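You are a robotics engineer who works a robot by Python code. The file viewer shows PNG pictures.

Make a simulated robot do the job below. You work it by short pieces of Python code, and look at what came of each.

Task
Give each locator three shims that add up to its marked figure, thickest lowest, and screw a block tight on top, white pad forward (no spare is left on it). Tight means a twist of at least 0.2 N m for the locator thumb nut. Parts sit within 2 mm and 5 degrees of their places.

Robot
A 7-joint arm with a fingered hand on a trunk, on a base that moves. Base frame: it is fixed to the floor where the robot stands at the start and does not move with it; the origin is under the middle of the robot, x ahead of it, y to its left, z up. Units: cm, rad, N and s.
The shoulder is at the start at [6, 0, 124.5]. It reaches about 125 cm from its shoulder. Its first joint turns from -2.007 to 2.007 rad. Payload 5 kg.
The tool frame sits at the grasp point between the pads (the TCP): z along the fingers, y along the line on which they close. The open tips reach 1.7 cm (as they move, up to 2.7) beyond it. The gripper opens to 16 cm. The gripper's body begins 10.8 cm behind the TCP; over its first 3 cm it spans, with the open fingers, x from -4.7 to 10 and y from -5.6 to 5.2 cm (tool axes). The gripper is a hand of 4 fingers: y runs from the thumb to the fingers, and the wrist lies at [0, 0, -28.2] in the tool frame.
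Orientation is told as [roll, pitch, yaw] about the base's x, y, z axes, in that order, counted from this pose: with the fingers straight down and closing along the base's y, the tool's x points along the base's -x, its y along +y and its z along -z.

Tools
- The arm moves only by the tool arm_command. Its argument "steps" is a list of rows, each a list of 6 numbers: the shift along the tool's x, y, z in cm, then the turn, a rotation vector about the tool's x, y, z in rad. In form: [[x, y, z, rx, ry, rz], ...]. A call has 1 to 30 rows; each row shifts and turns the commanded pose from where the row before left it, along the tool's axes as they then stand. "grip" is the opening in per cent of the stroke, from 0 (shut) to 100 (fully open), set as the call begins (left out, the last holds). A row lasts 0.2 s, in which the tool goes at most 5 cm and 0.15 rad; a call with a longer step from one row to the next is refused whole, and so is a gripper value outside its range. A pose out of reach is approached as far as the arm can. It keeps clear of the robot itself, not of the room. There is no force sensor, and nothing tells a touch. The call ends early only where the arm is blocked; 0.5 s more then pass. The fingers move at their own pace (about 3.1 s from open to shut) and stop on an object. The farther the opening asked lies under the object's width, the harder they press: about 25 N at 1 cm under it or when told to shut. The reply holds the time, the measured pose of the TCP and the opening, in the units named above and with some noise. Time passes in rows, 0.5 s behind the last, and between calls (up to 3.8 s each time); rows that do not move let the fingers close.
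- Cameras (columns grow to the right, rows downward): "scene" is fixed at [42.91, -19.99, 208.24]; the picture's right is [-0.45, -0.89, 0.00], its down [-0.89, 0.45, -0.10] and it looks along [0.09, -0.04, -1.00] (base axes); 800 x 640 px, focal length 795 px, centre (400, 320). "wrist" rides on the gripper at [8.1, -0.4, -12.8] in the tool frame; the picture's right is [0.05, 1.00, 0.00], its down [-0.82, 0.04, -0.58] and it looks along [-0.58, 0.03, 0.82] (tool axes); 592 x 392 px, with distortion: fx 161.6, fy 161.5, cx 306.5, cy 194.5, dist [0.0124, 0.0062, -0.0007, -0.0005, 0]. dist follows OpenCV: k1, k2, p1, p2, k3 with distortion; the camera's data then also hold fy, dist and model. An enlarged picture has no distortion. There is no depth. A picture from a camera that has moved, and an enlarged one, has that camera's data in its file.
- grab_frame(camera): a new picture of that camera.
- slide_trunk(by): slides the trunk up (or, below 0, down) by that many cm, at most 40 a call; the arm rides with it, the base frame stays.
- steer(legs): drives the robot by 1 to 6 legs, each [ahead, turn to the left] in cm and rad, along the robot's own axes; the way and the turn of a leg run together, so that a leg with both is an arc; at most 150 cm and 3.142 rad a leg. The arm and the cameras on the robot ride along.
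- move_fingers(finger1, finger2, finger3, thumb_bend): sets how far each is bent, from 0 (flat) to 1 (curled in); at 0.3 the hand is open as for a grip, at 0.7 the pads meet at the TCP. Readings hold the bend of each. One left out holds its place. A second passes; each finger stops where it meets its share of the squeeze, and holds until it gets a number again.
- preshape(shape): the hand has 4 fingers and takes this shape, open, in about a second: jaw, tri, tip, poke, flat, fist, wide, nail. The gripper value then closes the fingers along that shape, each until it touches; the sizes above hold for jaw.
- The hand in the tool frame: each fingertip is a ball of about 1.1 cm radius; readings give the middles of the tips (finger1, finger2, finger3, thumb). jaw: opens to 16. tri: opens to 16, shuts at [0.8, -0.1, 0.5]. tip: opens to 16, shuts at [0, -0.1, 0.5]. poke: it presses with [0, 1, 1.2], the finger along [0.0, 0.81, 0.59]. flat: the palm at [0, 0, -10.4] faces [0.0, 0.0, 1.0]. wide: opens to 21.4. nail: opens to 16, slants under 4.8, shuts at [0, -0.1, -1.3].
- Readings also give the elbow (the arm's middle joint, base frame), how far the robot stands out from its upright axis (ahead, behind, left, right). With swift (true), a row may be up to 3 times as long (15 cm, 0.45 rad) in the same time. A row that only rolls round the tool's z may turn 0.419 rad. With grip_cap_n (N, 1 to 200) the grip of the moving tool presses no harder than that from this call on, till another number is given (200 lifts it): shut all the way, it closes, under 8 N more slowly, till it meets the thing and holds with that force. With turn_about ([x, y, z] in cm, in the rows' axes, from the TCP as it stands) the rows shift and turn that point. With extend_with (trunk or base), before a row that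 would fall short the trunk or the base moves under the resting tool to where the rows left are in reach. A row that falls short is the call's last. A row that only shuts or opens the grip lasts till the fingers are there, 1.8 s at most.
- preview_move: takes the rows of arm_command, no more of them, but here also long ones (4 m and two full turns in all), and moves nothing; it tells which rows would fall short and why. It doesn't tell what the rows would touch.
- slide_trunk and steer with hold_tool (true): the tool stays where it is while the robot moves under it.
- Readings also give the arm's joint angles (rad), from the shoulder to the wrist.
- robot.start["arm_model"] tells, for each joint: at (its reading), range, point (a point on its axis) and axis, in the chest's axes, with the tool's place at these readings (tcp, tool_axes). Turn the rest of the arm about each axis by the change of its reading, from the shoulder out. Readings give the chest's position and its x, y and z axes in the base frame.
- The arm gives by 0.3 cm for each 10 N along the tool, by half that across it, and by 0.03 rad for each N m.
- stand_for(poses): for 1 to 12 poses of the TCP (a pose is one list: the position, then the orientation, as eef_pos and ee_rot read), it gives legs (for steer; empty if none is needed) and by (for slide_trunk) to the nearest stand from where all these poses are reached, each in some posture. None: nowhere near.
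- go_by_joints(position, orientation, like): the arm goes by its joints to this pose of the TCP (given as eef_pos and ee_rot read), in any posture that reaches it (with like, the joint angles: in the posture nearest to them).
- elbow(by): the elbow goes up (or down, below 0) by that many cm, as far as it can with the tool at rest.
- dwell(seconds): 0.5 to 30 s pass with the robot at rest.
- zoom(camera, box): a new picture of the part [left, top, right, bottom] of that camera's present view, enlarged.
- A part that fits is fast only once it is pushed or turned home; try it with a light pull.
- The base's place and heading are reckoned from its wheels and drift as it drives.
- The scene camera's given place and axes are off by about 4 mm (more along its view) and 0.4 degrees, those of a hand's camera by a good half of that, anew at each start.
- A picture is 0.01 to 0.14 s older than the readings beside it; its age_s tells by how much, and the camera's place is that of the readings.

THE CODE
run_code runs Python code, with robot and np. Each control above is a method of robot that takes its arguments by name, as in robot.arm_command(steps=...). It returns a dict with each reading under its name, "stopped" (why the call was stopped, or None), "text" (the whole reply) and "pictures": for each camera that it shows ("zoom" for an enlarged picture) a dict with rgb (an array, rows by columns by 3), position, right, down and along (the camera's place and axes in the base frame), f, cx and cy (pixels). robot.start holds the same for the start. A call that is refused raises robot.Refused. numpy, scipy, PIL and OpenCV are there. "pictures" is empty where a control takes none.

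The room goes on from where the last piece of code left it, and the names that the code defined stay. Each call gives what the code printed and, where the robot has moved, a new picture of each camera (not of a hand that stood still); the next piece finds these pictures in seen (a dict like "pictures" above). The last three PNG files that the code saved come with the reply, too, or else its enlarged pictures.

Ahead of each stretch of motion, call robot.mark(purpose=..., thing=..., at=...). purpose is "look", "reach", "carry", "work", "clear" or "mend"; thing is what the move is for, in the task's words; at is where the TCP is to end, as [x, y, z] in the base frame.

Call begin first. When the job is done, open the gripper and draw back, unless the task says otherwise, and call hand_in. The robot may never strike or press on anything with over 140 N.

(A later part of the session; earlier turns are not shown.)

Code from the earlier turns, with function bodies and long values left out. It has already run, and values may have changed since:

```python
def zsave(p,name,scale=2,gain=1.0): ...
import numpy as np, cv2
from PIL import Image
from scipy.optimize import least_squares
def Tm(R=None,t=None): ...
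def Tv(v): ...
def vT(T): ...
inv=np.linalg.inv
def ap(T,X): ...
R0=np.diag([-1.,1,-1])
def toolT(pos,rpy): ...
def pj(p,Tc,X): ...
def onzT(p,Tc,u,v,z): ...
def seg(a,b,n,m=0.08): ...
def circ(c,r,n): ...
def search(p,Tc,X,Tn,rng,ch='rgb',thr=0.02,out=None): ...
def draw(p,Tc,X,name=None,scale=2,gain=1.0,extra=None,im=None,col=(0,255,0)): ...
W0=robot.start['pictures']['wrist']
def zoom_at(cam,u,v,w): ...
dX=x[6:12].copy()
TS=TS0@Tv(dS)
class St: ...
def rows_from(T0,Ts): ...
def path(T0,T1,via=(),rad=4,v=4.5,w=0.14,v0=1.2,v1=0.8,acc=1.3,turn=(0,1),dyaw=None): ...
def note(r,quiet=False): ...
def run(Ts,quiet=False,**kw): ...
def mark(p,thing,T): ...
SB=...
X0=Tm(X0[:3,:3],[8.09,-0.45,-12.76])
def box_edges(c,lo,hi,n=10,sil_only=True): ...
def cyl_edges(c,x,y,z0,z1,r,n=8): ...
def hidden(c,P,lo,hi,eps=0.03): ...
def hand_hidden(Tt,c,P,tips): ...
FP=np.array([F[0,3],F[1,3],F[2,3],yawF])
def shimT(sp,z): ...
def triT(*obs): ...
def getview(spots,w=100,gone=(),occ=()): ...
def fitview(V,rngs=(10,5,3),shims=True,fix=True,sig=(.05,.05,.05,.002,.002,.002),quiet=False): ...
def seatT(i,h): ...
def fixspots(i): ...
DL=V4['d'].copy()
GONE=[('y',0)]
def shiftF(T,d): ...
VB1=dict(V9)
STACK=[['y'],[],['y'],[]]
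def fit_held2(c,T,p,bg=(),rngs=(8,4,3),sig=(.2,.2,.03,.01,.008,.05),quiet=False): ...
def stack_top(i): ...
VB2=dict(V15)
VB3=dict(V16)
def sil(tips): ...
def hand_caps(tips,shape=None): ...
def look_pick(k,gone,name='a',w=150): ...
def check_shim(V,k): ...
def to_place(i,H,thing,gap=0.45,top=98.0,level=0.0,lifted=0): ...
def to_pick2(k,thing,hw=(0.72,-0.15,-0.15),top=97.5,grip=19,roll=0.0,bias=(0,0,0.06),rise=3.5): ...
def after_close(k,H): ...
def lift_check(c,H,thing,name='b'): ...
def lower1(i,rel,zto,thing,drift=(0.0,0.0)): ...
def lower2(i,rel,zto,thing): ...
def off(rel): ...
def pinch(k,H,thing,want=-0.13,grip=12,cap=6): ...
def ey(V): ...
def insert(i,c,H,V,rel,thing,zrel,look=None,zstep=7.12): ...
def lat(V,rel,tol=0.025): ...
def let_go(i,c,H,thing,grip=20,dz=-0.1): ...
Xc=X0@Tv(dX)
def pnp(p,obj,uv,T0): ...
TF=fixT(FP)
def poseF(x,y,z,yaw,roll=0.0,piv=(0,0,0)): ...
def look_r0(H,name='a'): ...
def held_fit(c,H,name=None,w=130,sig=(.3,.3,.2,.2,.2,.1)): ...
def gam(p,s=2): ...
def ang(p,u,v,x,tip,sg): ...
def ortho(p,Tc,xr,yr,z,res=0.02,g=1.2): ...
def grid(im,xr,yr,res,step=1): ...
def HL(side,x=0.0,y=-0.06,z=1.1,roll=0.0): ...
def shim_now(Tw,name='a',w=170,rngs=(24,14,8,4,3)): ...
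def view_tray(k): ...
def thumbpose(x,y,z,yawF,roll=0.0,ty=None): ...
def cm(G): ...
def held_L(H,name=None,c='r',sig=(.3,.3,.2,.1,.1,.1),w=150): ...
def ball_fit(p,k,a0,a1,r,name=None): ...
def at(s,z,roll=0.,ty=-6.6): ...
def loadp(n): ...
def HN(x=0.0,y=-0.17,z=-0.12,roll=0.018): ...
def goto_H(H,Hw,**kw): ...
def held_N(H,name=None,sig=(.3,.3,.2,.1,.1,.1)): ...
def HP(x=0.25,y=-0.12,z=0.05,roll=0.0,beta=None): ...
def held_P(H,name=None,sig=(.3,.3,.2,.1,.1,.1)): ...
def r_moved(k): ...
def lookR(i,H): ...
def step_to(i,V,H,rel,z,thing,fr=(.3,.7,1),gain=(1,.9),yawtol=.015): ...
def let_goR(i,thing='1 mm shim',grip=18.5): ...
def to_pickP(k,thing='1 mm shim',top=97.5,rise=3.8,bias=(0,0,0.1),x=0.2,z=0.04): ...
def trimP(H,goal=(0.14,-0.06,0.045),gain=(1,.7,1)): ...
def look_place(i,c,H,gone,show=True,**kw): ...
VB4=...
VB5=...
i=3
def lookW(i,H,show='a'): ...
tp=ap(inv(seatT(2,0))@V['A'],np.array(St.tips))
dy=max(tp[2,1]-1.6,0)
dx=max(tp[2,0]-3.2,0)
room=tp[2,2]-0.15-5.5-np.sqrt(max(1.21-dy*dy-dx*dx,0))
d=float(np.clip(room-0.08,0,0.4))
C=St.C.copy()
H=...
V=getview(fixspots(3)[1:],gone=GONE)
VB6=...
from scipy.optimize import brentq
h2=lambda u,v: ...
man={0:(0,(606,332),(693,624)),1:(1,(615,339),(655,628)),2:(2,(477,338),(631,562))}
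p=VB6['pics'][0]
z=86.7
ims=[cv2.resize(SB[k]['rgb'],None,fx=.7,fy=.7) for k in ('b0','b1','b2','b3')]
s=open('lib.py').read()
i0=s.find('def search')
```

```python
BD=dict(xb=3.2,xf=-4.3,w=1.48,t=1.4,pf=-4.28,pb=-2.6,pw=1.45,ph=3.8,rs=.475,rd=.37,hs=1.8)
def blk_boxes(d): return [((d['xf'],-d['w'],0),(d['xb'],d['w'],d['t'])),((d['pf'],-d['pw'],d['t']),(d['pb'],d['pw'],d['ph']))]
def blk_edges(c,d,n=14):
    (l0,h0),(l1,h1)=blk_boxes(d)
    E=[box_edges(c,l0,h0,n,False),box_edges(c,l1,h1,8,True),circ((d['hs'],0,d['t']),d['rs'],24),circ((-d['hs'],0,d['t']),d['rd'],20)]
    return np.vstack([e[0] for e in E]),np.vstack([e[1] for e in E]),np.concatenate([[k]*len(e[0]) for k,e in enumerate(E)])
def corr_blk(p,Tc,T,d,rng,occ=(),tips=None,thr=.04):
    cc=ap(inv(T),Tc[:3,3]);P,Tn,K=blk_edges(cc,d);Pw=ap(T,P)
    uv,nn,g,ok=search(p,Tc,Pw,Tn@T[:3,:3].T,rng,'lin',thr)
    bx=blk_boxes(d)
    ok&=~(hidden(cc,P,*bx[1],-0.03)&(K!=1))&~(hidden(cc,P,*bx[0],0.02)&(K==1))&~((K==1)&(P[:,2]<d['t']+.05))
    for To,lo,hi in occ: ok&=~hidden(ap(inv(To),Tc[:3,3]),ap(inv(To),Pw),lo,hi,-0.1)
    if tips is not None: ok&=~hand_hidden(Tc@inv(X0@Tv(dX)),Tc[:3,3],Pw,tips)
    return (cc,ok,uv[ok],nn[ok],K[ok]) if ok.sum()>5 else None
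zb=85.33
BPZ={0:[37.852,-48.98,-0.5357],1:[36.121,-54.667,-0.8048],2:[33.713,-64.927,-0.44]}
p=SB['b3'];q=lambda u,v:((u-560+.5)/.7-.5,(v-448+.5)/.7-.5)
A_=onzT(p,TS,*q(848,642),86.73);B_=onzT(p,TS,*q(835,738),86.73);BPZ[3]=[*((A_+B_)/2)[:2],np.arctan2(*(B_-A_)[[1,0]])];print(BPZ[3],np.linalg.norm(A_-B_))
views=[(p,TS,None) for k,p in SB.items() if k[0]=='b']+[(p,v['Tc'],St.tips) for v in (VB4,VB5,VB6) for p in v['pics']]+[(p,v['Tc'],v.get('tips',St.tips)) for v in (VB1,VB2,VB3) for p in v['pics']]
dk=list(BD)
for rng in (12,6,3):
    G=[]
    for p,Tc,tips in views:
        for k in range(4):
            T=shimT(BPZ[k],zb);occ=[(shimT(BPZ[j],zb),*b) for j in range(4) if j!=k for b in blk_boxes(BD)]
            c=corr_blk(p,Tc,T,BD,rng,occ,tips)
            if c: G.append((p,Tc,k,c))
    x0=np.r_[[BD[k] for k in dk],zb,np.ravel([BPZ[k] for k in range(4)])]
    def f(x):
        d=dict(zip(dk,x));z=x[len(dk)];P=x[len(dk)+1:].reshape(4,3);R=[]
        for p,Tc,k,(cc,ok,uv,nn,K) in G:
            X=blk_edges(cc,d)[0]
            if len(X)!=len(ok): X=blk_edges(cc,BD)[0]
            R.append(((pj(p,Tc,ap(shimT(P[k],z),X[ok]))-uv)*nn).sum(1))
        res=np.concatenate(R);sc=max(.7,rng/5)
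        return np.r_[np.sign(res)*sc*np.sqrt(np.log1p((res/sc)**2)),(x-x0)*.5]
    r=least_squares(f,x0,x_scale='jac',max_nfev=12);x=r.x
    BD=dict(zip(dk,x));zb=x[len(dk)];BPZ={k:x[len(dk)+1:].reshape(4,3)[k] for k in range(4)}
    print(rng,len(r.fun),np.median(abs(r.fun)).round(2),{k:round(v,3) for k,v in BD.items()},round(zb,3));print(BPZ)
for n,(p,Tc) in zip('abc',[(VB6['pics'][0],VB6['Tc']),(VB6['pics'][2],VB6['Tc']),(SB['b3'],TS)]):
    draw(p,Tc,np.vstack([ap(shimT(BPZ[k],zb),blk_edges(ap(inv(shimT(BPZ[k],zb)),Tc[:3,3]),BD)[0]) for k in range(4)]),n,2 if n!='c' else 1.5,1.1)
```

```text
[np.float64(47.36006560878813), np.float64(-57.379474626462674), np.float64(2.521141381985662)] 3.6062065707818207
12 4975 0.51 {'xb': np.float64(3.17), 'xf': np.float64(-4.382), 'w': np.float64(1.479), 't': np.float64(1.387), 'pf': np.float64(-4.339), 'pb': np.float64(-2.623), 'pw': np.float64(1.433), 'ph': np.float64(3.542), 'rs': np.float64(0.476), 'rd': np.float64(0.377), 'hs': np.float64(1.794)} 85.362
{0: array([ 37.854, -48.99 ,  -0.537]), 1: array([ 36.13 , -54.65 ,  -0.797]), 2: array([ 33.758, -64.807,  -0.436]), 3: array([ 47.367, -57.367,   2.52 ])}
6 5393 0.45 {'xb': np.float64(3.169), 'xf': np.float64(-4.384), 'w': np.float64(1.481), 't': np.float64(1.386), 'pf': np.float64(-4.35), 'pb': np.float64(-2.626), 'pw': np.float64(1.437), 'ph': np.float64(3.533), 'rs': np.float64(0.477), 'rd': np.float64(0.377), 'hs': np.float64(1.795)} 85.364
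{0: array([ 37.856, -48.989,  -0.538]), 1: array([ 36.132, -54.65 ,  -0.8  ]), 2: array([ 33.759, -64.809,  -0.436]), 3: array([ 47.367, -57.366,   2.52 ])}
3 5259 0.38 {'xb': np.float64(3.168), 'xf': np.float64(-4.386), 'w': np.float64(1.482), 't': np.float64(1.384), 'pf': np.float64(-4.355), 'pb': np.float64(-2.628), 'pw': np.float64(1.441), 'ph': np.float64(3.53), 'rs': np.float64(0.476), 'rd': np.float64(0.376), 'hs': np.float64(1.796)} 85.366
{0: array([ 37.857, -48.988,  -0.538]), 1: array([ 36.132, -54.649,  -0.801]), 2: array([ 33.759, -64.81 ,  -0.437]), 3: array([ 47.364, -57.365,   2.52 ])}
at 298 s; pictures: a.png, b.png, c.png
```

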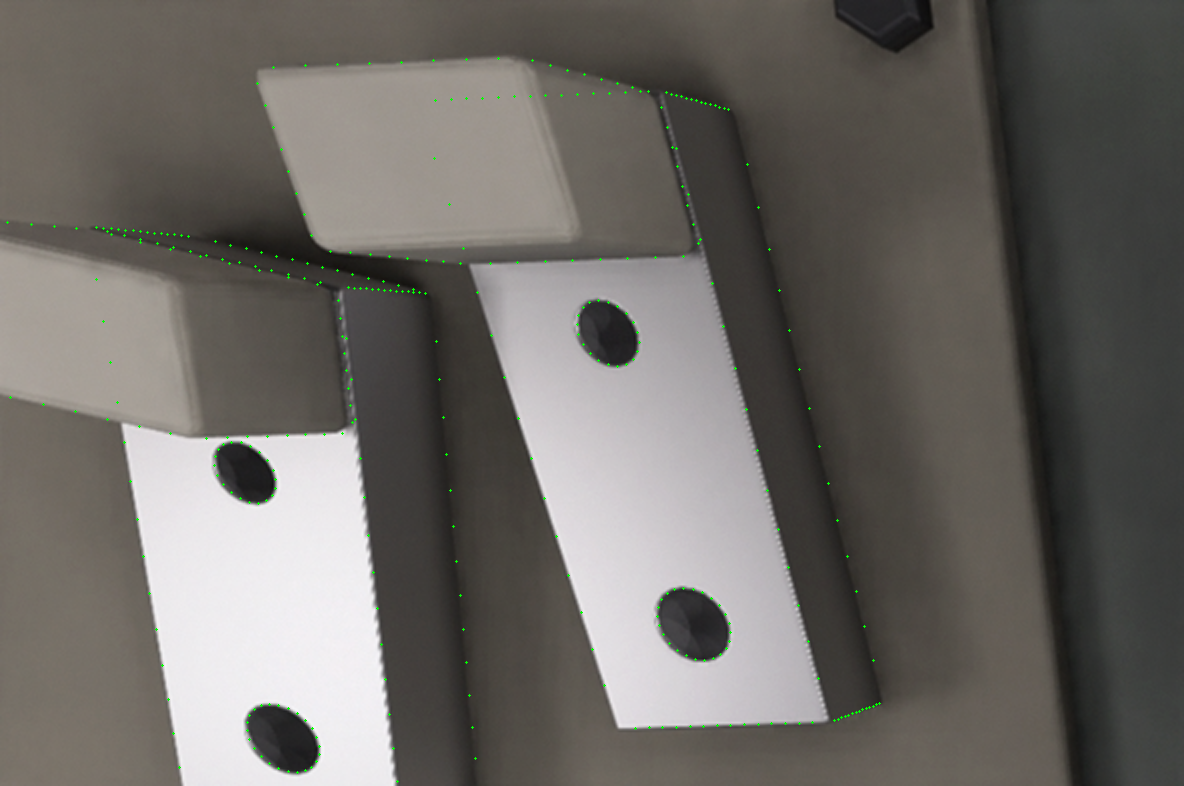

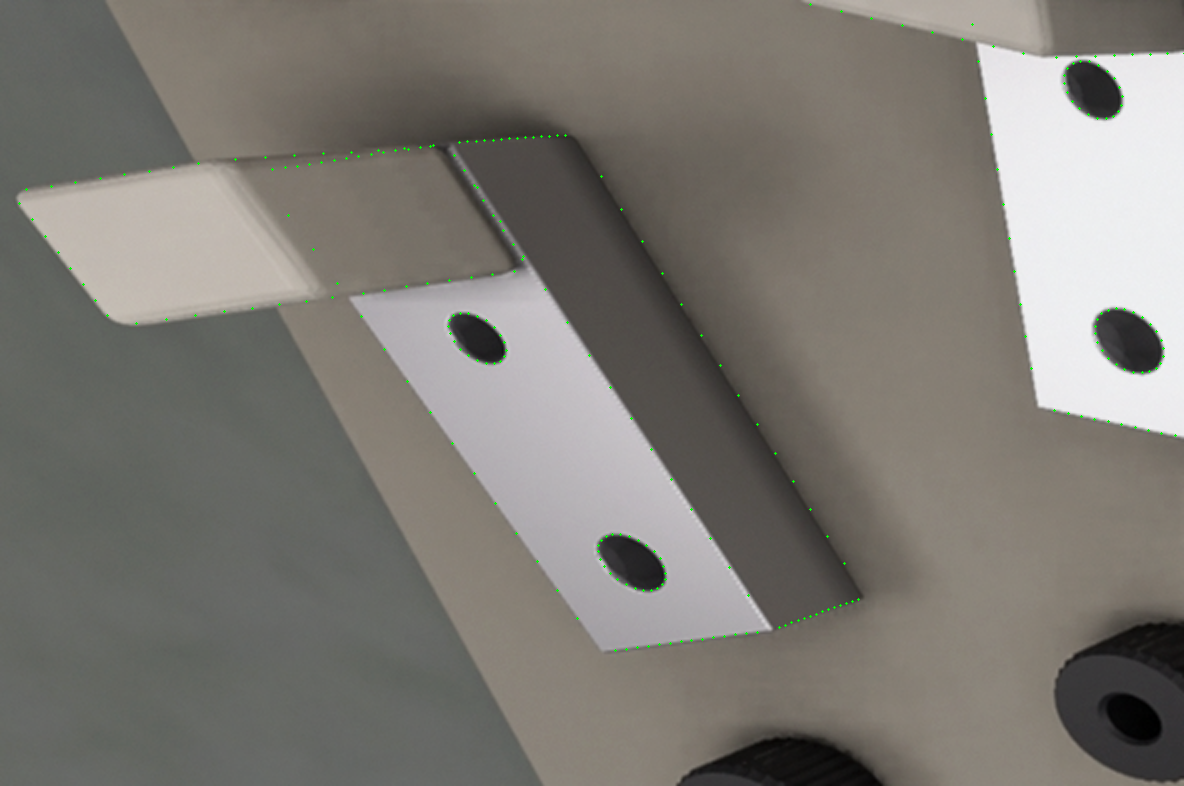

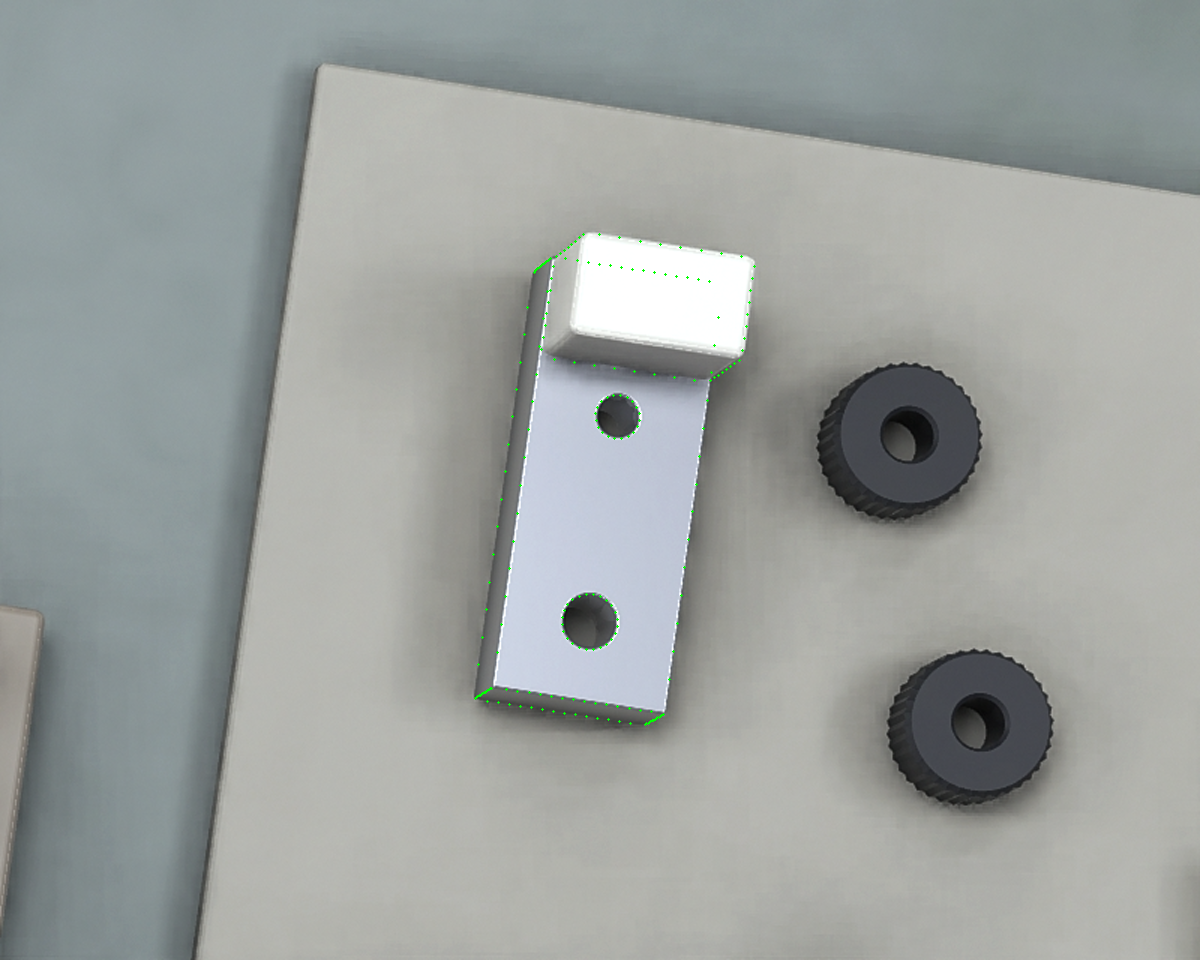

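```python
ps=robot.grab_frame(camera='scene')['pictures']['scene']
NP={k:onzT(ps,TS,u,v,86.55)[:2] for k,(u,v) in enumerate([(645.5,276),(638,244),(695,267),(695,367)])}
print(NP)
pw=robot.grab_frame(camera='wrist')['pictures']['wrist']
VB6['n']=[zoom_at('wrist',*pj(pw,VB6['Tc'],[*NP[k],86.2])[0],56) for k in (0,2)]
zsave(VB6['n'][0],'a',2,2.2);zsave(VB6['n'][1],'b',2,2.2)
p=SB['n0'];c=pj(p,TS,[*NP[0],86.3])[0].astype(int);Image.fromarray(np.clip(p['rgb'][c[1]-90:c[1]+90,c[0]-90:c[0]+90]*1.5,0,255).astype(np.uint8)).resize((900,900),Image.BICUBIC).save('c.png')
```

```text
{0: array([ 41.412, -61.427]), 1: array([ 46.323, -62.748]), 2: array([ 39.224, -68.896]), 3: array([ 25.709, -61.552])}
at 298 s; pictures: a.png, b.png, c.png
```

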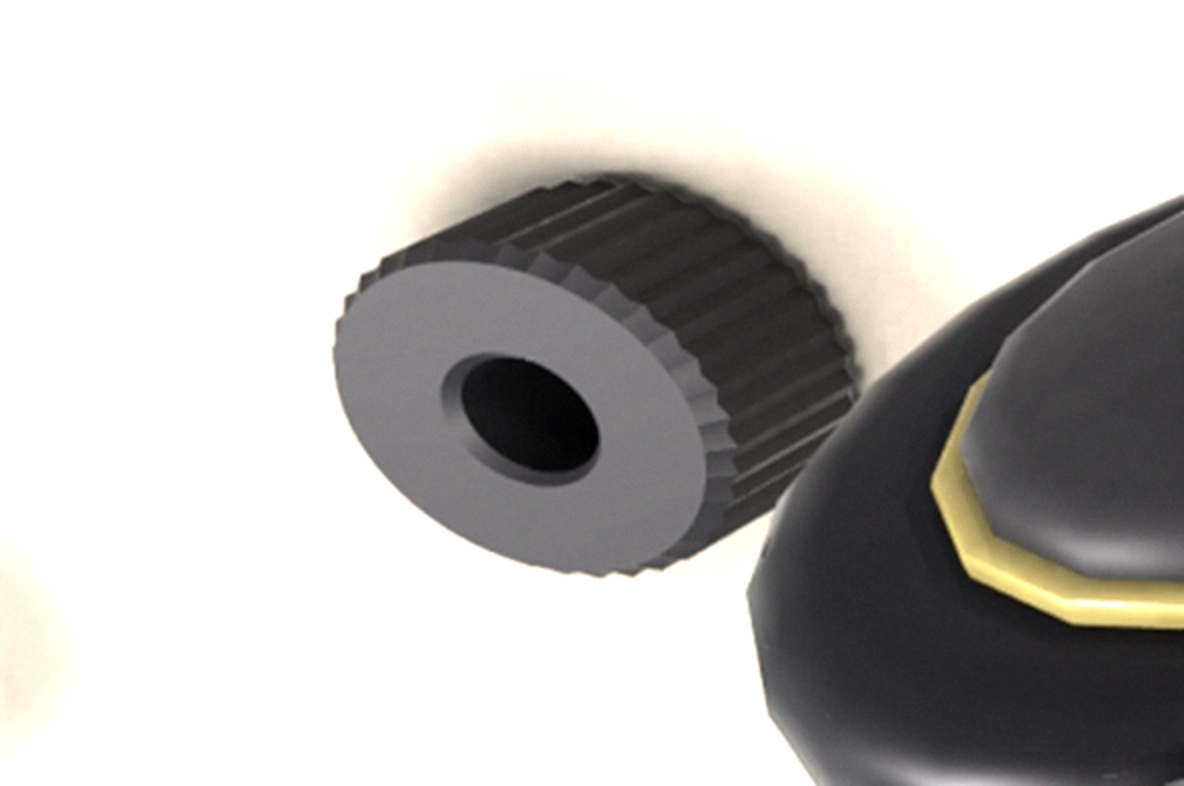

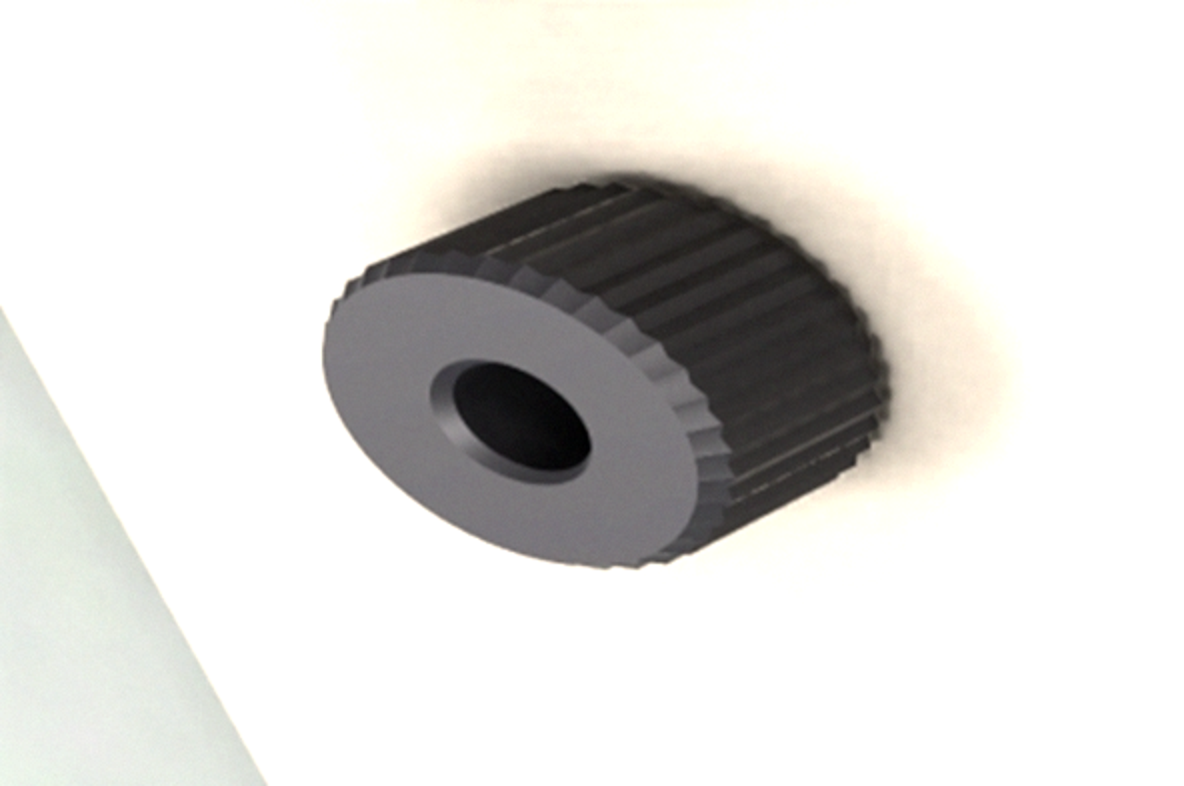

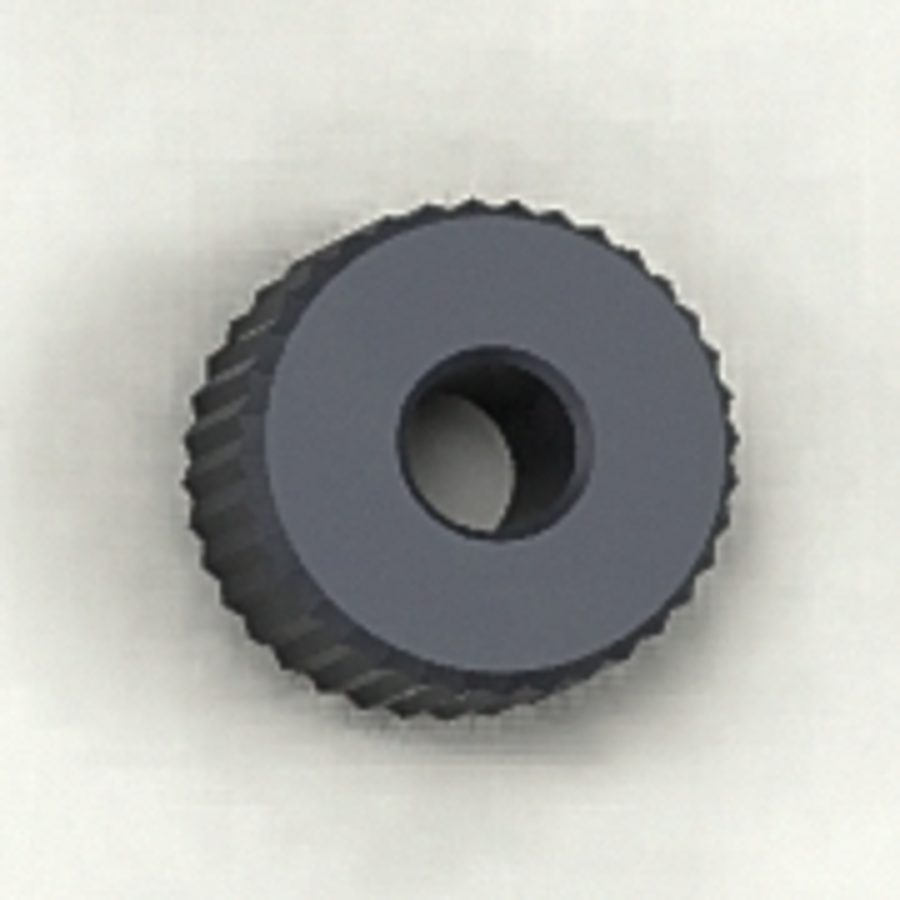

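```python
ND=dict(h=1.6,rt=1.18,rc=.5,R=1.29)
def nut_edges(c,d):
    E=[circ((0,0,d['h']),d['rt'],48),circ((0,0,d['h']),d['rc'],24),cyl_edges(c,0,0,.15,d['h']-.15,d['R'],10),circ((0,0,.1),d['R']-.03,48)]
    P=np.vstack([e[0] for e in E]);Tn=np.vstack([e[1] for e in E]);K=np.concatenate([[k]*len(e[0]) for k,e in enumerate(E)])
    v=c-P;rad=P[:,:2]/np.linalg.norm(P[:,:2],axis=1)[:,None];sl=(v[:,:2]*rad).sum(1)/v[:,2]
    ok=~((K==3)&(sl<0.1))
    return P,Tn,K,ok,sl
def corr_nut(p,Tc,T,d,rng,tips=None,thr=.03,kinds=(0,1,2,3)):
    cc=ap(inv(T),Tc[:3,3]);P,Tn,K,ok0,sl=nut_edges(cc,d);Pw=ap(T,P)
    uv,nn,g,ok=search(p,Tc,Pw,Tn@T[:3,:3].T,rng,'rgb',thr);ok&=ok0&np.isin(K,kinds)
    ok&=~((K==0)&(sl<0.05)&(sl>-0.85))     # where the teeth show beyond the flat's rim
    if tips is not None: ok&=~hand_hidden(Tc@inv(X0@Tv(dX)),Tc[:3,3],Pw,tips)
    return (cc,ok,uv[ok],nn[ok],K[ok]) if ok.sum()>5 else None
# first guesses by the bore's middle
X,e=triT((VB6['n'][0],VB6['Tc'],*h2(521,418)),(SB['n0'],TS,c[0]-90+(495.5/5-.5),c[1]-90+(443.5/5-.5)));print(X,e)
ND['h']=X[2]-zb
def top_mid(p,Tc,xy):
    T=Tm(t=[*xy,zb]);x=np.zeros(2)
    for rng in (14,8,4):
        cc,ok,uv,nn,K=corr_nut(p,Tc,Tm(t=[*x,0])@T,ND,rng,kinds=(0,1));P=nut_edges(cc,ND)[0][ok]
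        x=least_squares(lambda x:((pj(p,Tc,ap(T,P)+[*x,0])-uv)*nn).sum(1),x,loss='cauchy',f_scale=rng/4).x
    return xy+x
NP={k:top_mid(SB['n%d'%k],TS,onzT(ps,TS,u,v,X[2])[:2]) for k,(u,v) in enumerate([(646.5,275),(639,243),(696,266),(696,367)])}
print(NP)
views=[(p,TS,None) for k,p in SB.items() if k[0]=='n']+[(p,v['Tc'],St.tips) for v in (VB4,VB5,VB6) for p in v['pics']+v.get('n',[])]+[(p,v['Tc'],v.get('tips',St.tips)) for v in (VB1,VB2,VB3) for p in v['pics']]
dk=list(ND)
for rng in (6,3,3):
    G=[(p,Tc,k,c_) for p,Tc,tips in views for k in range(4) for c_ in [corr_nut(p,Tc,Tm(t=[*NP[k],zb]),ND,rng,tips)] if c_]
    x0=np.r_[[ND[k] for k in dk],np.ravel([NP[k] for k in range(4)])]
    def f(x):
        d=dict(zip(dk,x));P=x[4:].reshape(4,2)
        res=np.concatenate([((pj(p,Tc,nut_edges(cc,d)[0][ok]+[*P[k],zb])-uv)*nn).sum(1) for p,Tc,k,(cc,ok,uv,nn,K) in G]);sc=max(.7,rng/5)
        return np.r_[np.sign(res)*sc*np.sqrt(np.log1p((res/sc)**2)),(x-x0)*.5]
    r=least_squares(f,x0,x_scale='jac',max_nfev=15);ND=dict(zip(dk,r.x));NP={k:r.x[4:].reshape(4,2)[k] for k in range(4)}
    print(len(r.fun),np.median(abs(r.fun)).round(2),{k:round(float(v),3) for k,v in ND.items()},NP)
for n,(p,Tc) in zip('ab',[(VB6['n'][1],VB6['Tc']),(SB['n0'],TS)]):
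    draw(p,Tc,np.vstack([nut_edges(Tc[:3,3]-[*NP[k],zb],ND)[0]+[*NP[k],zb] for k in range(4)]),n,2 if n=='a' else 1.5,1.5)
for k in range(4): print('nut',k,ap(inv(TF),[*NP[k],zb]).round(2),'block',ap(inv(TF),[*BPZ[k][:2],zb]).round(2),round(BPZ[k][2]-FP[3],3))
```

```text
[ 41.37  -61.548  86.537] [0.007, 0.007]
{0: array([ 41.374, -61.544]), 1: array([ 46.313, -62.805]), 2: array([ 39.208, -69.03 ]), 3: array([ 25.634, -61.691])}
2939 0.35 {'h': 1.2, 'rt': 1.173, 'rc': 0.475, 'R': 1.287} {0: array([ 41.369, -61.512]), 1: array([ 46.307, -62.779]), 2: array([ 39.21 , -68.987]), 3: array([ 25.643, -61.672])}
2823 0.29 {'h': 1.199, 'rt': 1.174, 'rc': 0.49, 'R': 1.288} {0: array([ 41.369, -61.519]), 1: array([ 46.307, -62.786]), 2: array([ 39.21 , -68.995]), 3: array([ 25.639, -61.677])}
2850 0.29 {'h': 1.198, 'rt': 1.175, 'rc': 0.495, 'R': 1.288} {0: array([ 41.369, -61.521]), 1: array([ 46.307, -62.788]), 2: array([ 39.209, -68.999]), 3: array([ 25.637, -61.68 ])}
nut 0 [  6.95 -52.47  -1.01] block [ -3.19 -44.31  -1.01] 0.081
nut 1 [ 11.7  -50.64  -1.01] block [ -1.31 -49.92  -1.01] -0.181
nut 2 [  9.53 -59.82  -1.01] block [  2.66 -59.57  -1.01] 0.182
nut 3 [ -5.77 -61.73  -1.01] block [  9.42 -45.61  -1.01] 3.139
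at 298 s; pictures: a.png, b.png
```

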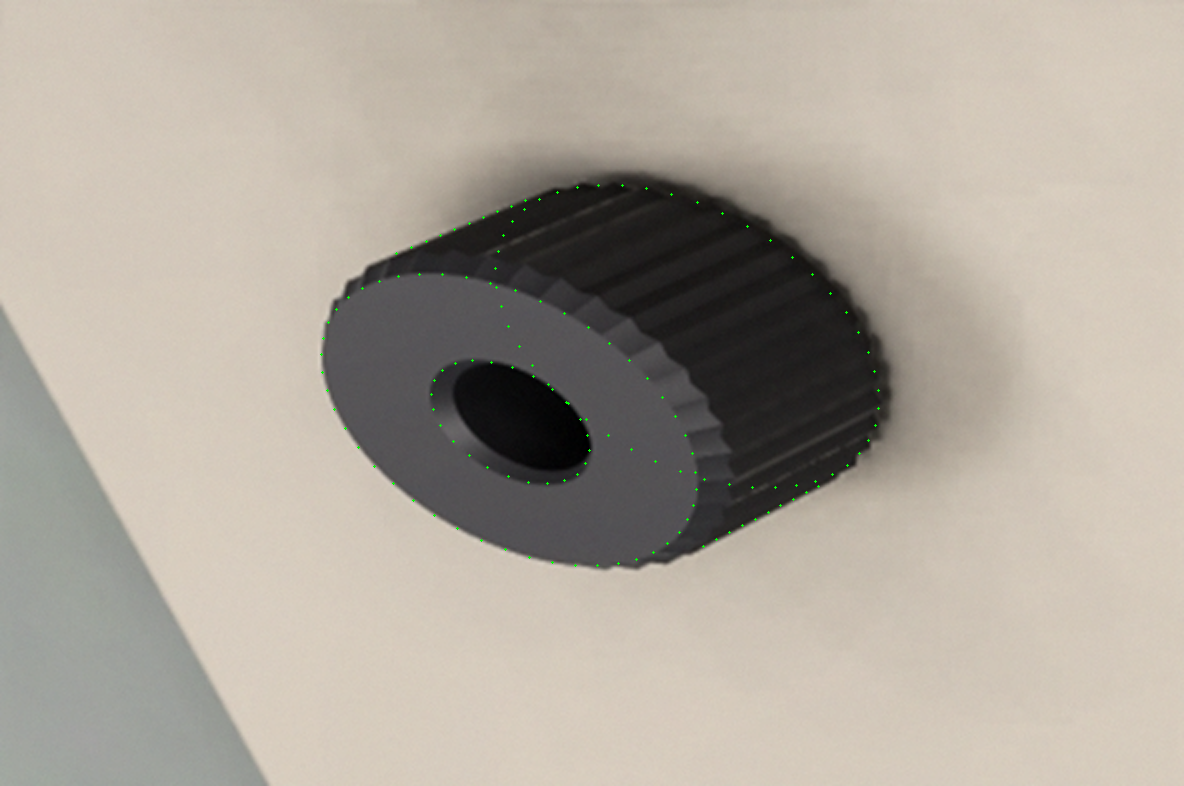

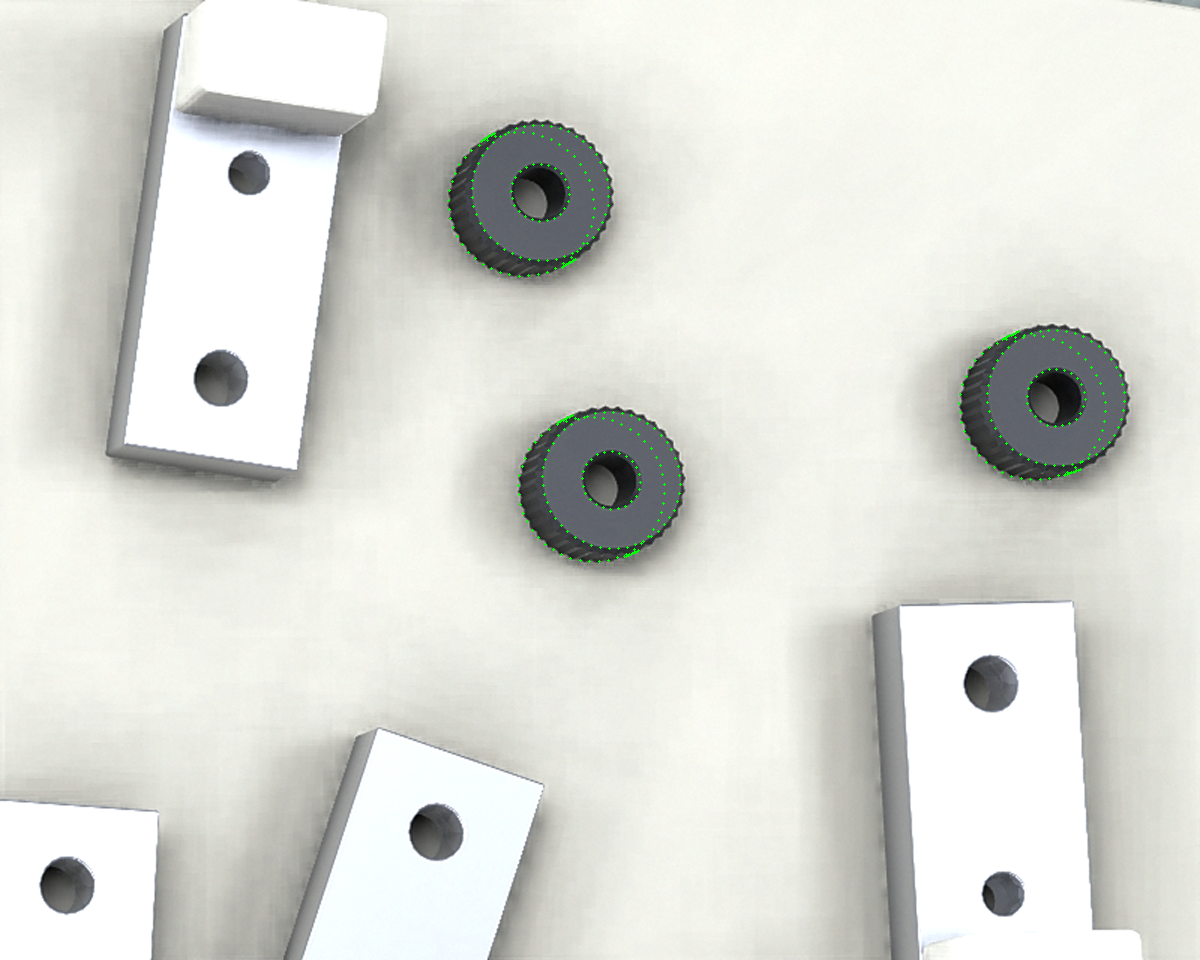

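```python
def fit_blk(H,p,rngs=(14,8,4,3),sig=(.3,.3,.2,.03,.03,.05),quiet=False,name=None,occ=(),gain=1.2):
    x=np.zeros(6);T0=H.copy()
    for rng in rngs:
        cc,ok,uv,nn,K=corr_blk(p,Xc,T0@Tv(x),BD,rng,occ,St.tips);P=blk_edges(cc,BD)[0][ok];wt=np.where(K==1,.6,1.)
        def f(x):
            res=((pj(p,Xc,ap(T0@Tv(x),P))-uv)*nn).sum(1);sc=max(.7,rng/5)
            return np.r_[wt*np.sign(res)*sc*np.sqrt(np.log1p((res/sc)**2)),x/np.array(sig)]
        r=least_squares(f,x,x_scale='jac');x=r.x
    T=T0@Tv(x)
    if not quiet: print('block n',len(r.fun),'med',np.median(abs(r.fun)).round(2),'pos',T[:3,3].round(3),'rot',vT(inv(Tm(T0[:3,:3]))@T)[3:].round(4),'up',T[:3,2].round(3))
    if name: draw(p,Xc,ap(T,P),name,2,gain)
    return T
def held_B(H,name='a',w=150,**kw):
    c=pj(W0,Xc,ap(H,[-.8,0,1.6]))[0];return fit_blk(H,zoom_at('wrist',c[0],c[1],w),name=name,**kw)
def fly(T1,top,rad=(4,6),dyaw=None,v=4.5,v0=.9,v1=.45,acc=.8,t0=1.5,t1=3.,w=.14):
    a=St.C[:3,3];b=T1[:3,3];Lh=np.linalg.norm((a-b)[:2]);up=max(top-a[2],0);dn=top-b[2];tot=up+Lh+dn
    via=([[a[0],a[1],top]] if up>.2 else [])+[[b[0],b[1],top]]
    return path(St.C,T1,via=via,rad=list(rad)[-len(via):],v=v,v0=v0,v1=v1,acc=acc,turn=(t0/tot,1-t1/tot),dyaw=dyaw,w=w)
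HB=Tm(R0,[-0.4,-0.15,2.16])
k=2;G=shimT(BPZ[k],zb)@inv(HB);T1=Tm(G[:3,:3],G[:3,3]-np.array([0.05,0,0.03]))
Tu=toolT(St.C[:3,3]+[-0.8,-1.2,6.0],[0,0.06,-0.6])
Ts=path(St.C,Tu,via=[St.C[:3,3]+[0,0,4]],rad=[1.5],v0=.9,v1=1.2,acc=.8,turn=(.4,1))
print(robot.preview_move(steps=rows_from(St.C,Ts+[G]))['text'])
mark('clear','1 mm shim',Tu);run(Ts)
mark('reach','block',T1);r=robot.preshape(shape='jaw');note(r)
Ts=fly(T1,St.C[2,3],rad=(7,),t0=0,v=4,v1=.35);print(len(Ts))
run(Ts,grip=24,grip_cap_n=15)
H=held_B(inv(St.T)@shimT(BPZ[k],zb))
```

```text
every row is in reach
fingertips at the last pose, as now bent (base frame): [[35.9, -52.1, 89.1], [34.4, -62.4, 88.7], [41.2, -54.9, 88.8], [32.2, -67.1, 89.0]]
t 298.9 pos [47.72, -40.4, 98.92] [-0.005, 0.06, -0.603] err [-0.027 -0.259 -0.137  0.005  0.     0.003] w 2.85 stopped None 
  tips [[3.03, 12.41, -1.45], [-0.06, 2.51, -1.06], [-2.99, 12.24, -1.19], [-0.01, -2.8, -1.44]] q [0.771, 0.586, 0.012, 1.984, -0.035, 0.628, -1.7]
t 299.8 pos [47.66, -40.33, 99.06] [-0.005, 0.063, -0.603] err [ 0.07  -0.235 -0.272  0.005  0.003  0.003] w 15.97 stopped None 
  tips [[2.93, 9.2, 0.64], [0.0, 8.7, 0.88], [-2.89, 9.56, 0.57], [0.0, -9.14, 0.53]] q [0.771, 0.588, 0.012, 1.984, -0.037, 0.63, -1.698]
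13
t 303.0 pos [33.26, -64.73, 87.66] [-0.002, 0.001, -0.44] err [ 0.041 -0.268 -0.164  0.002  0.001  0.003] w 3.89 stopped None 
  tips [[2.89, 2.61, 0.6], [0.0, 2.76, 0.61], [-3.02, 2.8, 0.49], [-0.03, -3.09, 0.31]] q [1.208, 0.897, 0.052, 1.676, -0.082, 0.572, -2.239]
block n 117 med 0.21 pos [-0.533 -0.019  2.084] rot [0.011 0.022 0.001] up [-0.021 -0.012 -1.   ]
at 303 s; pictures: scene, wrist, a.png
```

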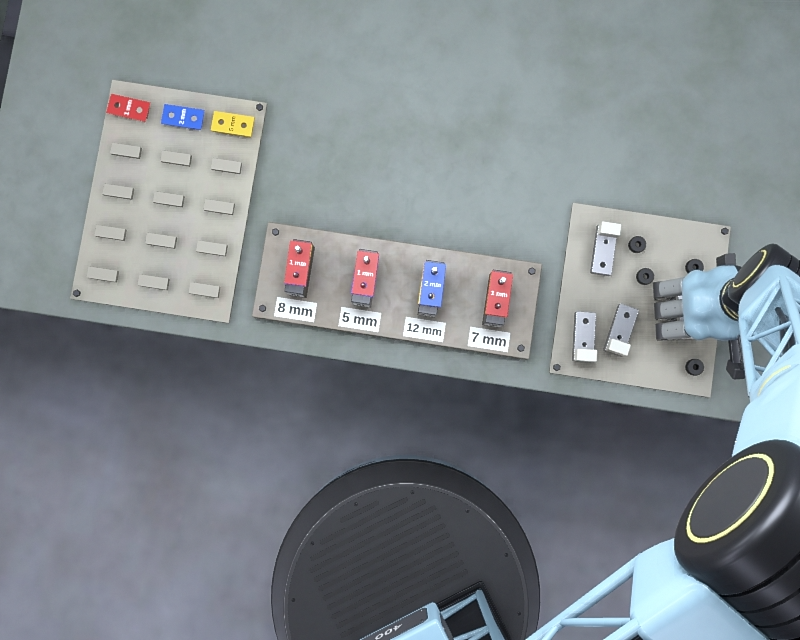

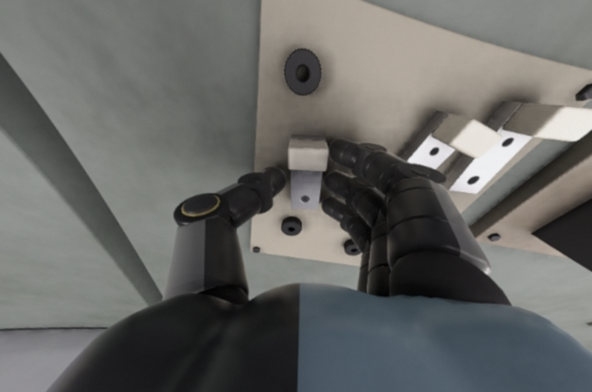

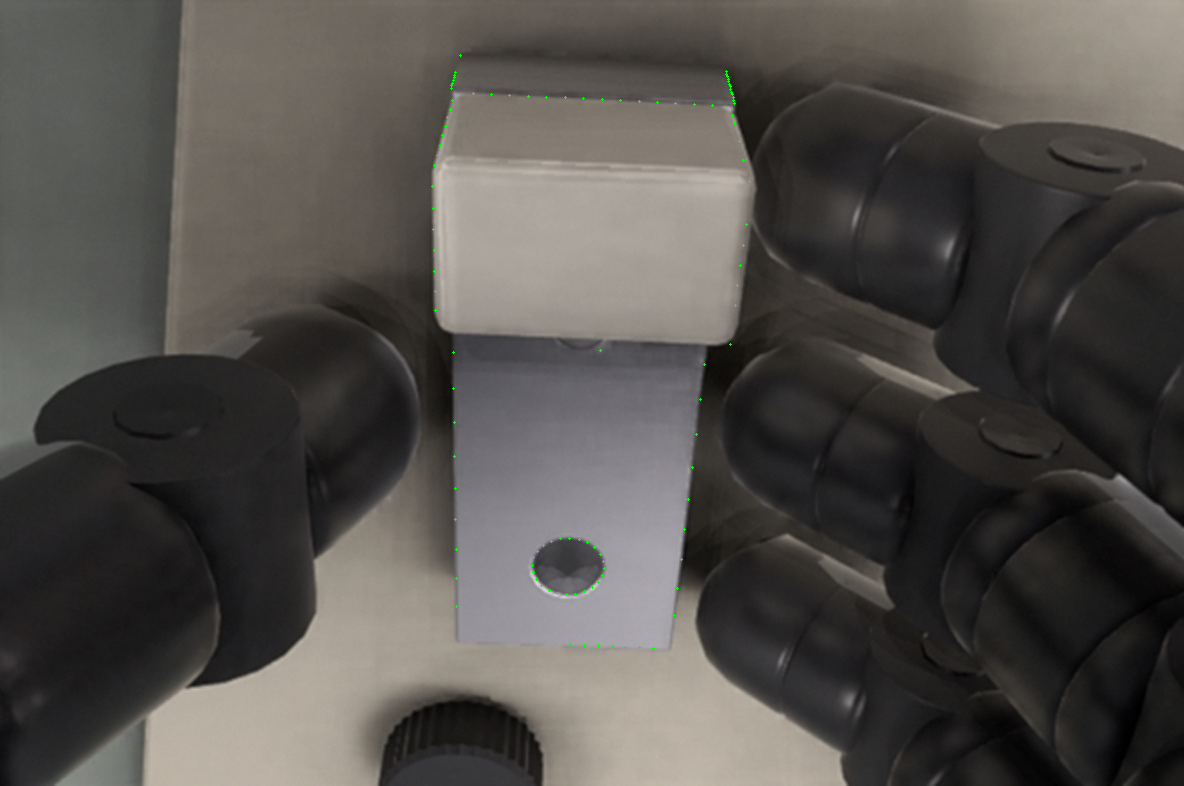

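```python
def rbox_edges(c,lo,hi,rho,n):
    lo=np.array(lo,float)+rho;hi=np.array(hi,float)-rho;P,Tn=box_edges(c,lo,hi,n,True)
    N=np.cross(P-c,Tn);N/=np.linalg.norm(N,axis=1)[:,None];m=(lo+hi)/2;O=np.sign(P-m)*(1-abs(Tn))
    N*=np.sign((N*O).sum(1))[:,None];return P+rho*N,Tn
def blk_edges(c,d,n=16):
    (l0,h0),(l1,h1)=blk_boxes(d)
    E=[rbox_edges(c,l0,h0,d['r0'],n),rbox_edges(c,l1,h1,d['r1'],10),circ((d['hs'],0,d['t']),d['rs'],24),circ((-d['hs'],0,d['t']),d['rd'],20)]
    # creases of the body's top face
    P=[];Tn=[];e=.3*d['r0']
    for a,b,vis in [((d['xf']+e,-d['w']),(d['xf']+e,d['w']),c[0]<d['xf']),((d['xb']-e,-d['w']),(d['xb']-e,d['w']),c[0]>d['xb']),((d['pb'],d['w']-e),(d['xb'],d['w']-e),c[1]>d['w']),((d['pb'],e-d['w']),(d['xb'],e-d['w']),c[1]<-d['w'])]:
        if vis: q=seg((*a,d['t']-e),(*b,d['t']-e),10);P.append(q[0]);Tn.append(q[1])
    if P: E.append((np.vstack(P),np.vstack(Tn)))
    return np.vstack([e[0] for e in E]),np.vstack([e[1] for e in E]),np.concatenate([[k]*len(e[0]) for k,e in enumerate(E)])
def corr_blk(p,Tc,T,d,rng,occ=(),tips=None,thr=.03):
    cc=ap(inv(T),Tc[:3,3]);P,Tn,K=blk_edges(cc,d);Pw=ap(T,P)
    uv,nn,g,ok=search(p,Tc,Pw,Tn@T[:3,:3].T,rng,'rgb',thr)
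    bx=blk_boxes(d)
    ok&=~(hidden(cc,P,*bx[1],-0.03)&(K!=1)&(P[:,0]>d['xf']+.1))&~((K==1)&(P[:,2]<d['t']+.2))&~((K==0)&(P[:,2]<.1))
    for To,lo,hi in occ: ok&=~hidden(ap(inv(To),Tc[:3,3]),ap(inv(To),Pw),lo,hi,-0.1)
    if tips is not None: ok&=~hand_hidden(Tc@inv(X0@Tv(dX)),Tc[:3,3],Pw,tips)
    return (cc,ok,uv[ok],nn[ok],K[ok]) if ok.sum()>5 else None
BD.update(xb=3.2,xf=-4.4,w=1.5,t=1.4,pf=-4.4,pb=-2.6,pw=1.5,ph=3.6,r0=.04,r1=.15)
tipsN=np.array([[3.03,12.41,-1.45],[-0.06,2.51,-1.06],[-2.99,12.24,-1.19],[-0.01,-2.8,-1.44]])
views=[(p,TS,None) for k,p in SB.items() if k[0]=='b']+[(p,v['Tc'],tipsN) for v in (VB4,VB5,VB6) for p in v['pics']]+[(p,v['Tc'],v.get('tips',tipsN)) for v in (VB1,VB2,VB3) for p in v['pics']]
dk=list(BD)
for rng in (5,3):
    G=[]
    for p,Tc,tips in views:
        for k in range(4):
            T=shimT(BPZ[k],zb);occ=[(shimT(BPZ[j],zb),*b) for j in range(4) if j!=k for b in blk_boxes(BD)]
            c=corr_blk(p,Tc,T,BD,rng,occ,tips)
            if c: G.append((p,Tc,k,c))
    x0=np.r_[[BD[k] for k in dk],zb,np.ravel([BPZ[k] for k in range(4)])]
    def f(x):
        d=dict(zip(dk,x));z=x[len(dk)];P=x[len(dk)+1:].reshape(4,3);R=[]
        for p,Tc,k,(cc,ok,uv,nn,K) in G:
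            X=blk_edges(cc,d)[0]
            if len(X)!=len(ok): X=blk_edges(cc,BD)[0]
            R.append(((pj(p,Tc,ap(shimT(P[k],z),X[ok]))-uv)*nn).sum(1))
        res=np.concatenate(R);sc=max(.7,rng/5)
        return np.r_[np.sign(res)*sc*np.sqrt(np.log1p((res/sc)**2)),(x-x0)*5]
    r=least_squares(f,x0,x_scale='jac',max_nfev=10);x=r.x
    BD=dict(zip(dk,x));zb=x[len(dk)];BPZ={k:x[len(dk)+1:].reshape(4,3)[k] for k in range(4)}
    print(rng,len(r.fun),np.median(abs(r.fun)).round(2),{k:round(float(v),3) for k,v in BD.items()},round(zb,3));print(BPZ)
H0=inv(St.T)@shimT(BPZ[2],zb)
H=held_B(H0,w=120);H1=held_B(H0,name='b',w=120,sig=(.3,.3,.3,.002,.002,.05))
```

```text
5 4816 0.36 {'xb': 3.18, 'xf': -4.391, 'w': 1.502, 't': 1.421, 'pf': -4.386, 'pb': -2.606, 'pw': 1.491, 'ph': 3.618, 'rs': 0.472, 'rd': 0.371, 'hs': 1.795, 'r0': 0.06, 'r1': 0.181} 85.344
{0: array([ 37.857, -48.984,  -0.538]), 1: array([ 36.134, -54.646,  -0.803]), 2: array([ 33.762, -64.798,  -0.437]), 3: array([ 47.368, -57.361,   2.521])}
3 4796 0.33 {'xb': 3.18, 'xf': -4.393, 'w': 1.502, 't': 1.415, 'pf': -4.391, 'pb': -2.606, 'pw': 1.491, 'ph': 3.614, 'rs': 0.473, 'rd': 0.372, 'hs': 1.795, 'r0': 0.061, 'r1': 0.189} 85.351
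{0: array([ 37.857, -48.984,  -0.538]), 1: array([ 36.134, -54.646,  -0.803]), 2: array([ 33.762, -64.798,  -0.438]), 3: array([ 47.367, -57.36 ,   2.521])}
block n 122 med 0.19 pos [-0.54  -0.032  2.117] rot [-0.001  0.001 -0.001] up [-0.    -0.002 -1.   ]
block n 125 med 0.2 pos [-0.538 -0.031  2.114] rot [-0.     0.001 -0.   ] up [ 0.001 -0.002 -1.   ]
at 303 s; pictures: a.png, b.png
```

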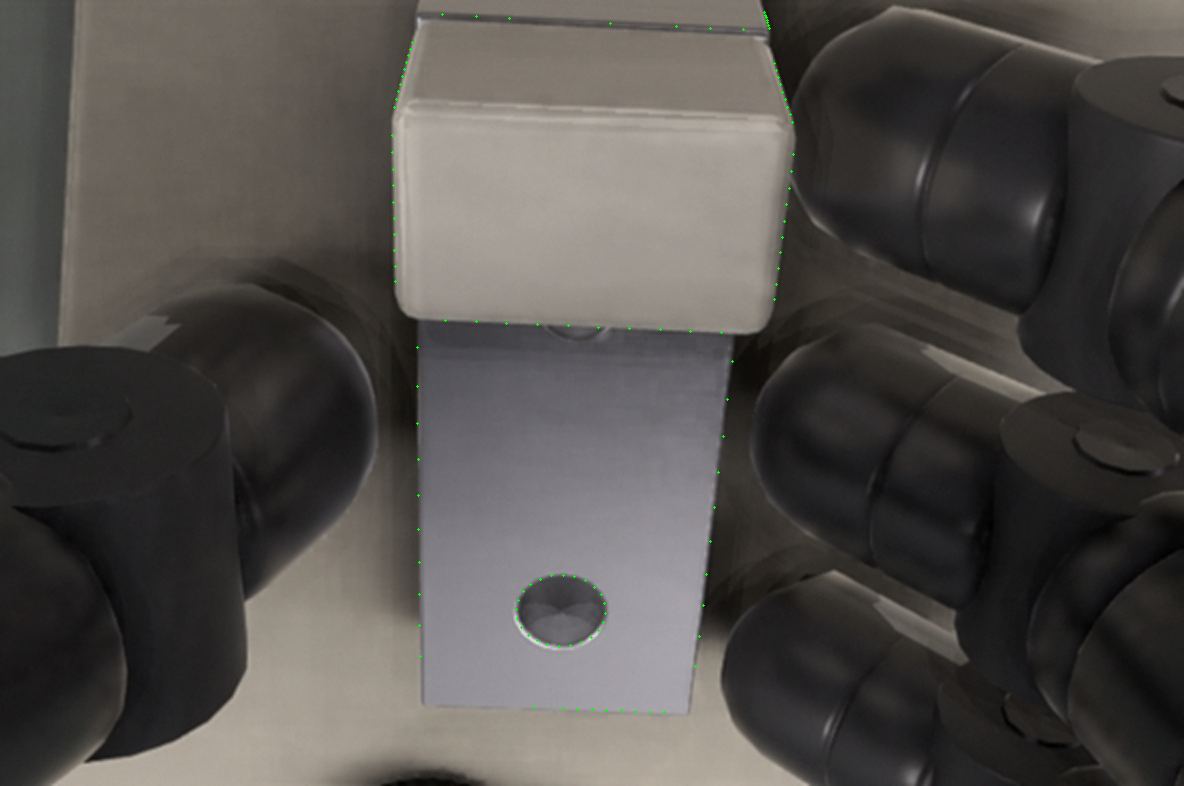

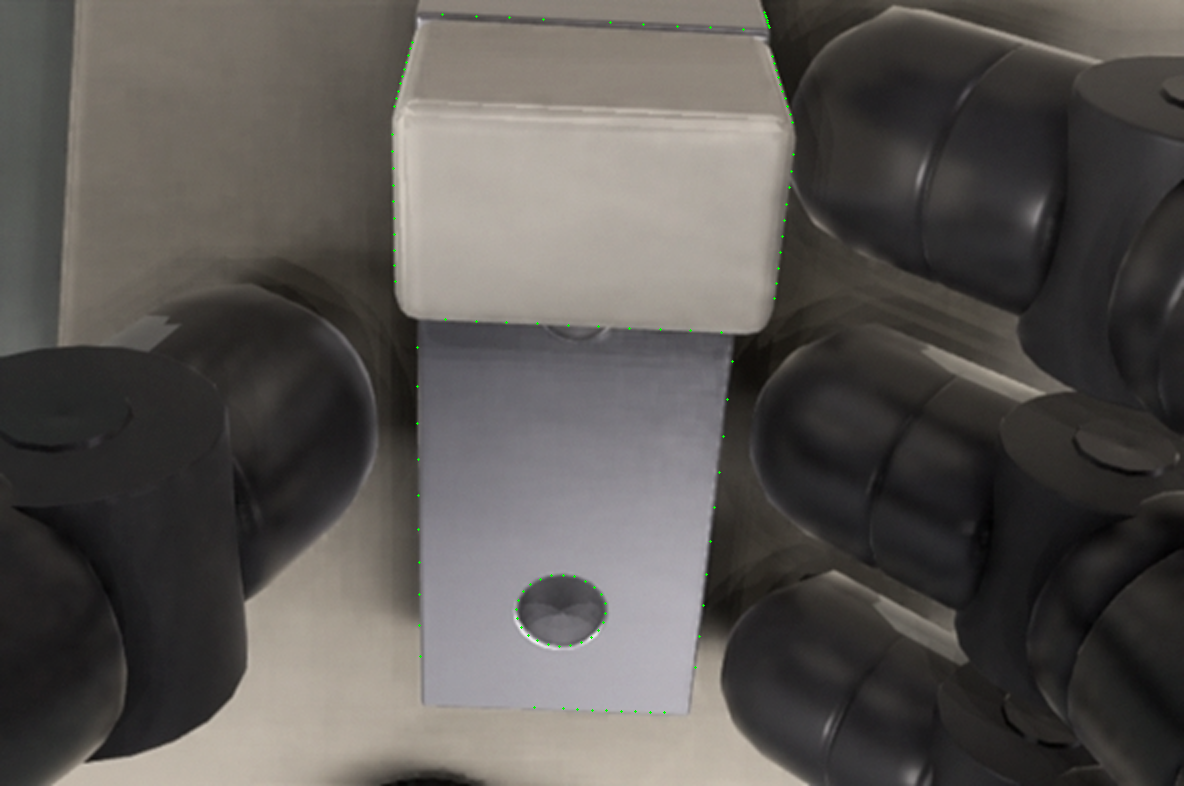

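```python
T1=St.C@Tm(t=[0,0.07,-0.03]);mark('reach','block',T1);run([T1]*3,grip=10,grip_cap_n=15)
H0=H;H=held_B(H,w=130)
```

```text
t 304.3 pos [33.26, -64.74, 87.58] [-0.002, 0.001, -0.44] err [ 0.036 -0.347 -0.054  0.002  0.001  0.003] w 2.51 stopped None 
  tips [[2.97, 2.15, 0.61], [0.05, 2.27, 0.57], [-3.0, 2.22, 0.67], [0.0, -2.61, 0.43]] q [1.208, 0.897, 0.052, 1.676, -0.08, 0.571, -2.238]
block n 116 med 0.24 pos [-0.516 -0.121  2.072] rot [-0.001 -0.004  0.001] up [ 0.003 -0.001 -1.   ]
at 304 s; pictures: scene, wrist, a.png
```

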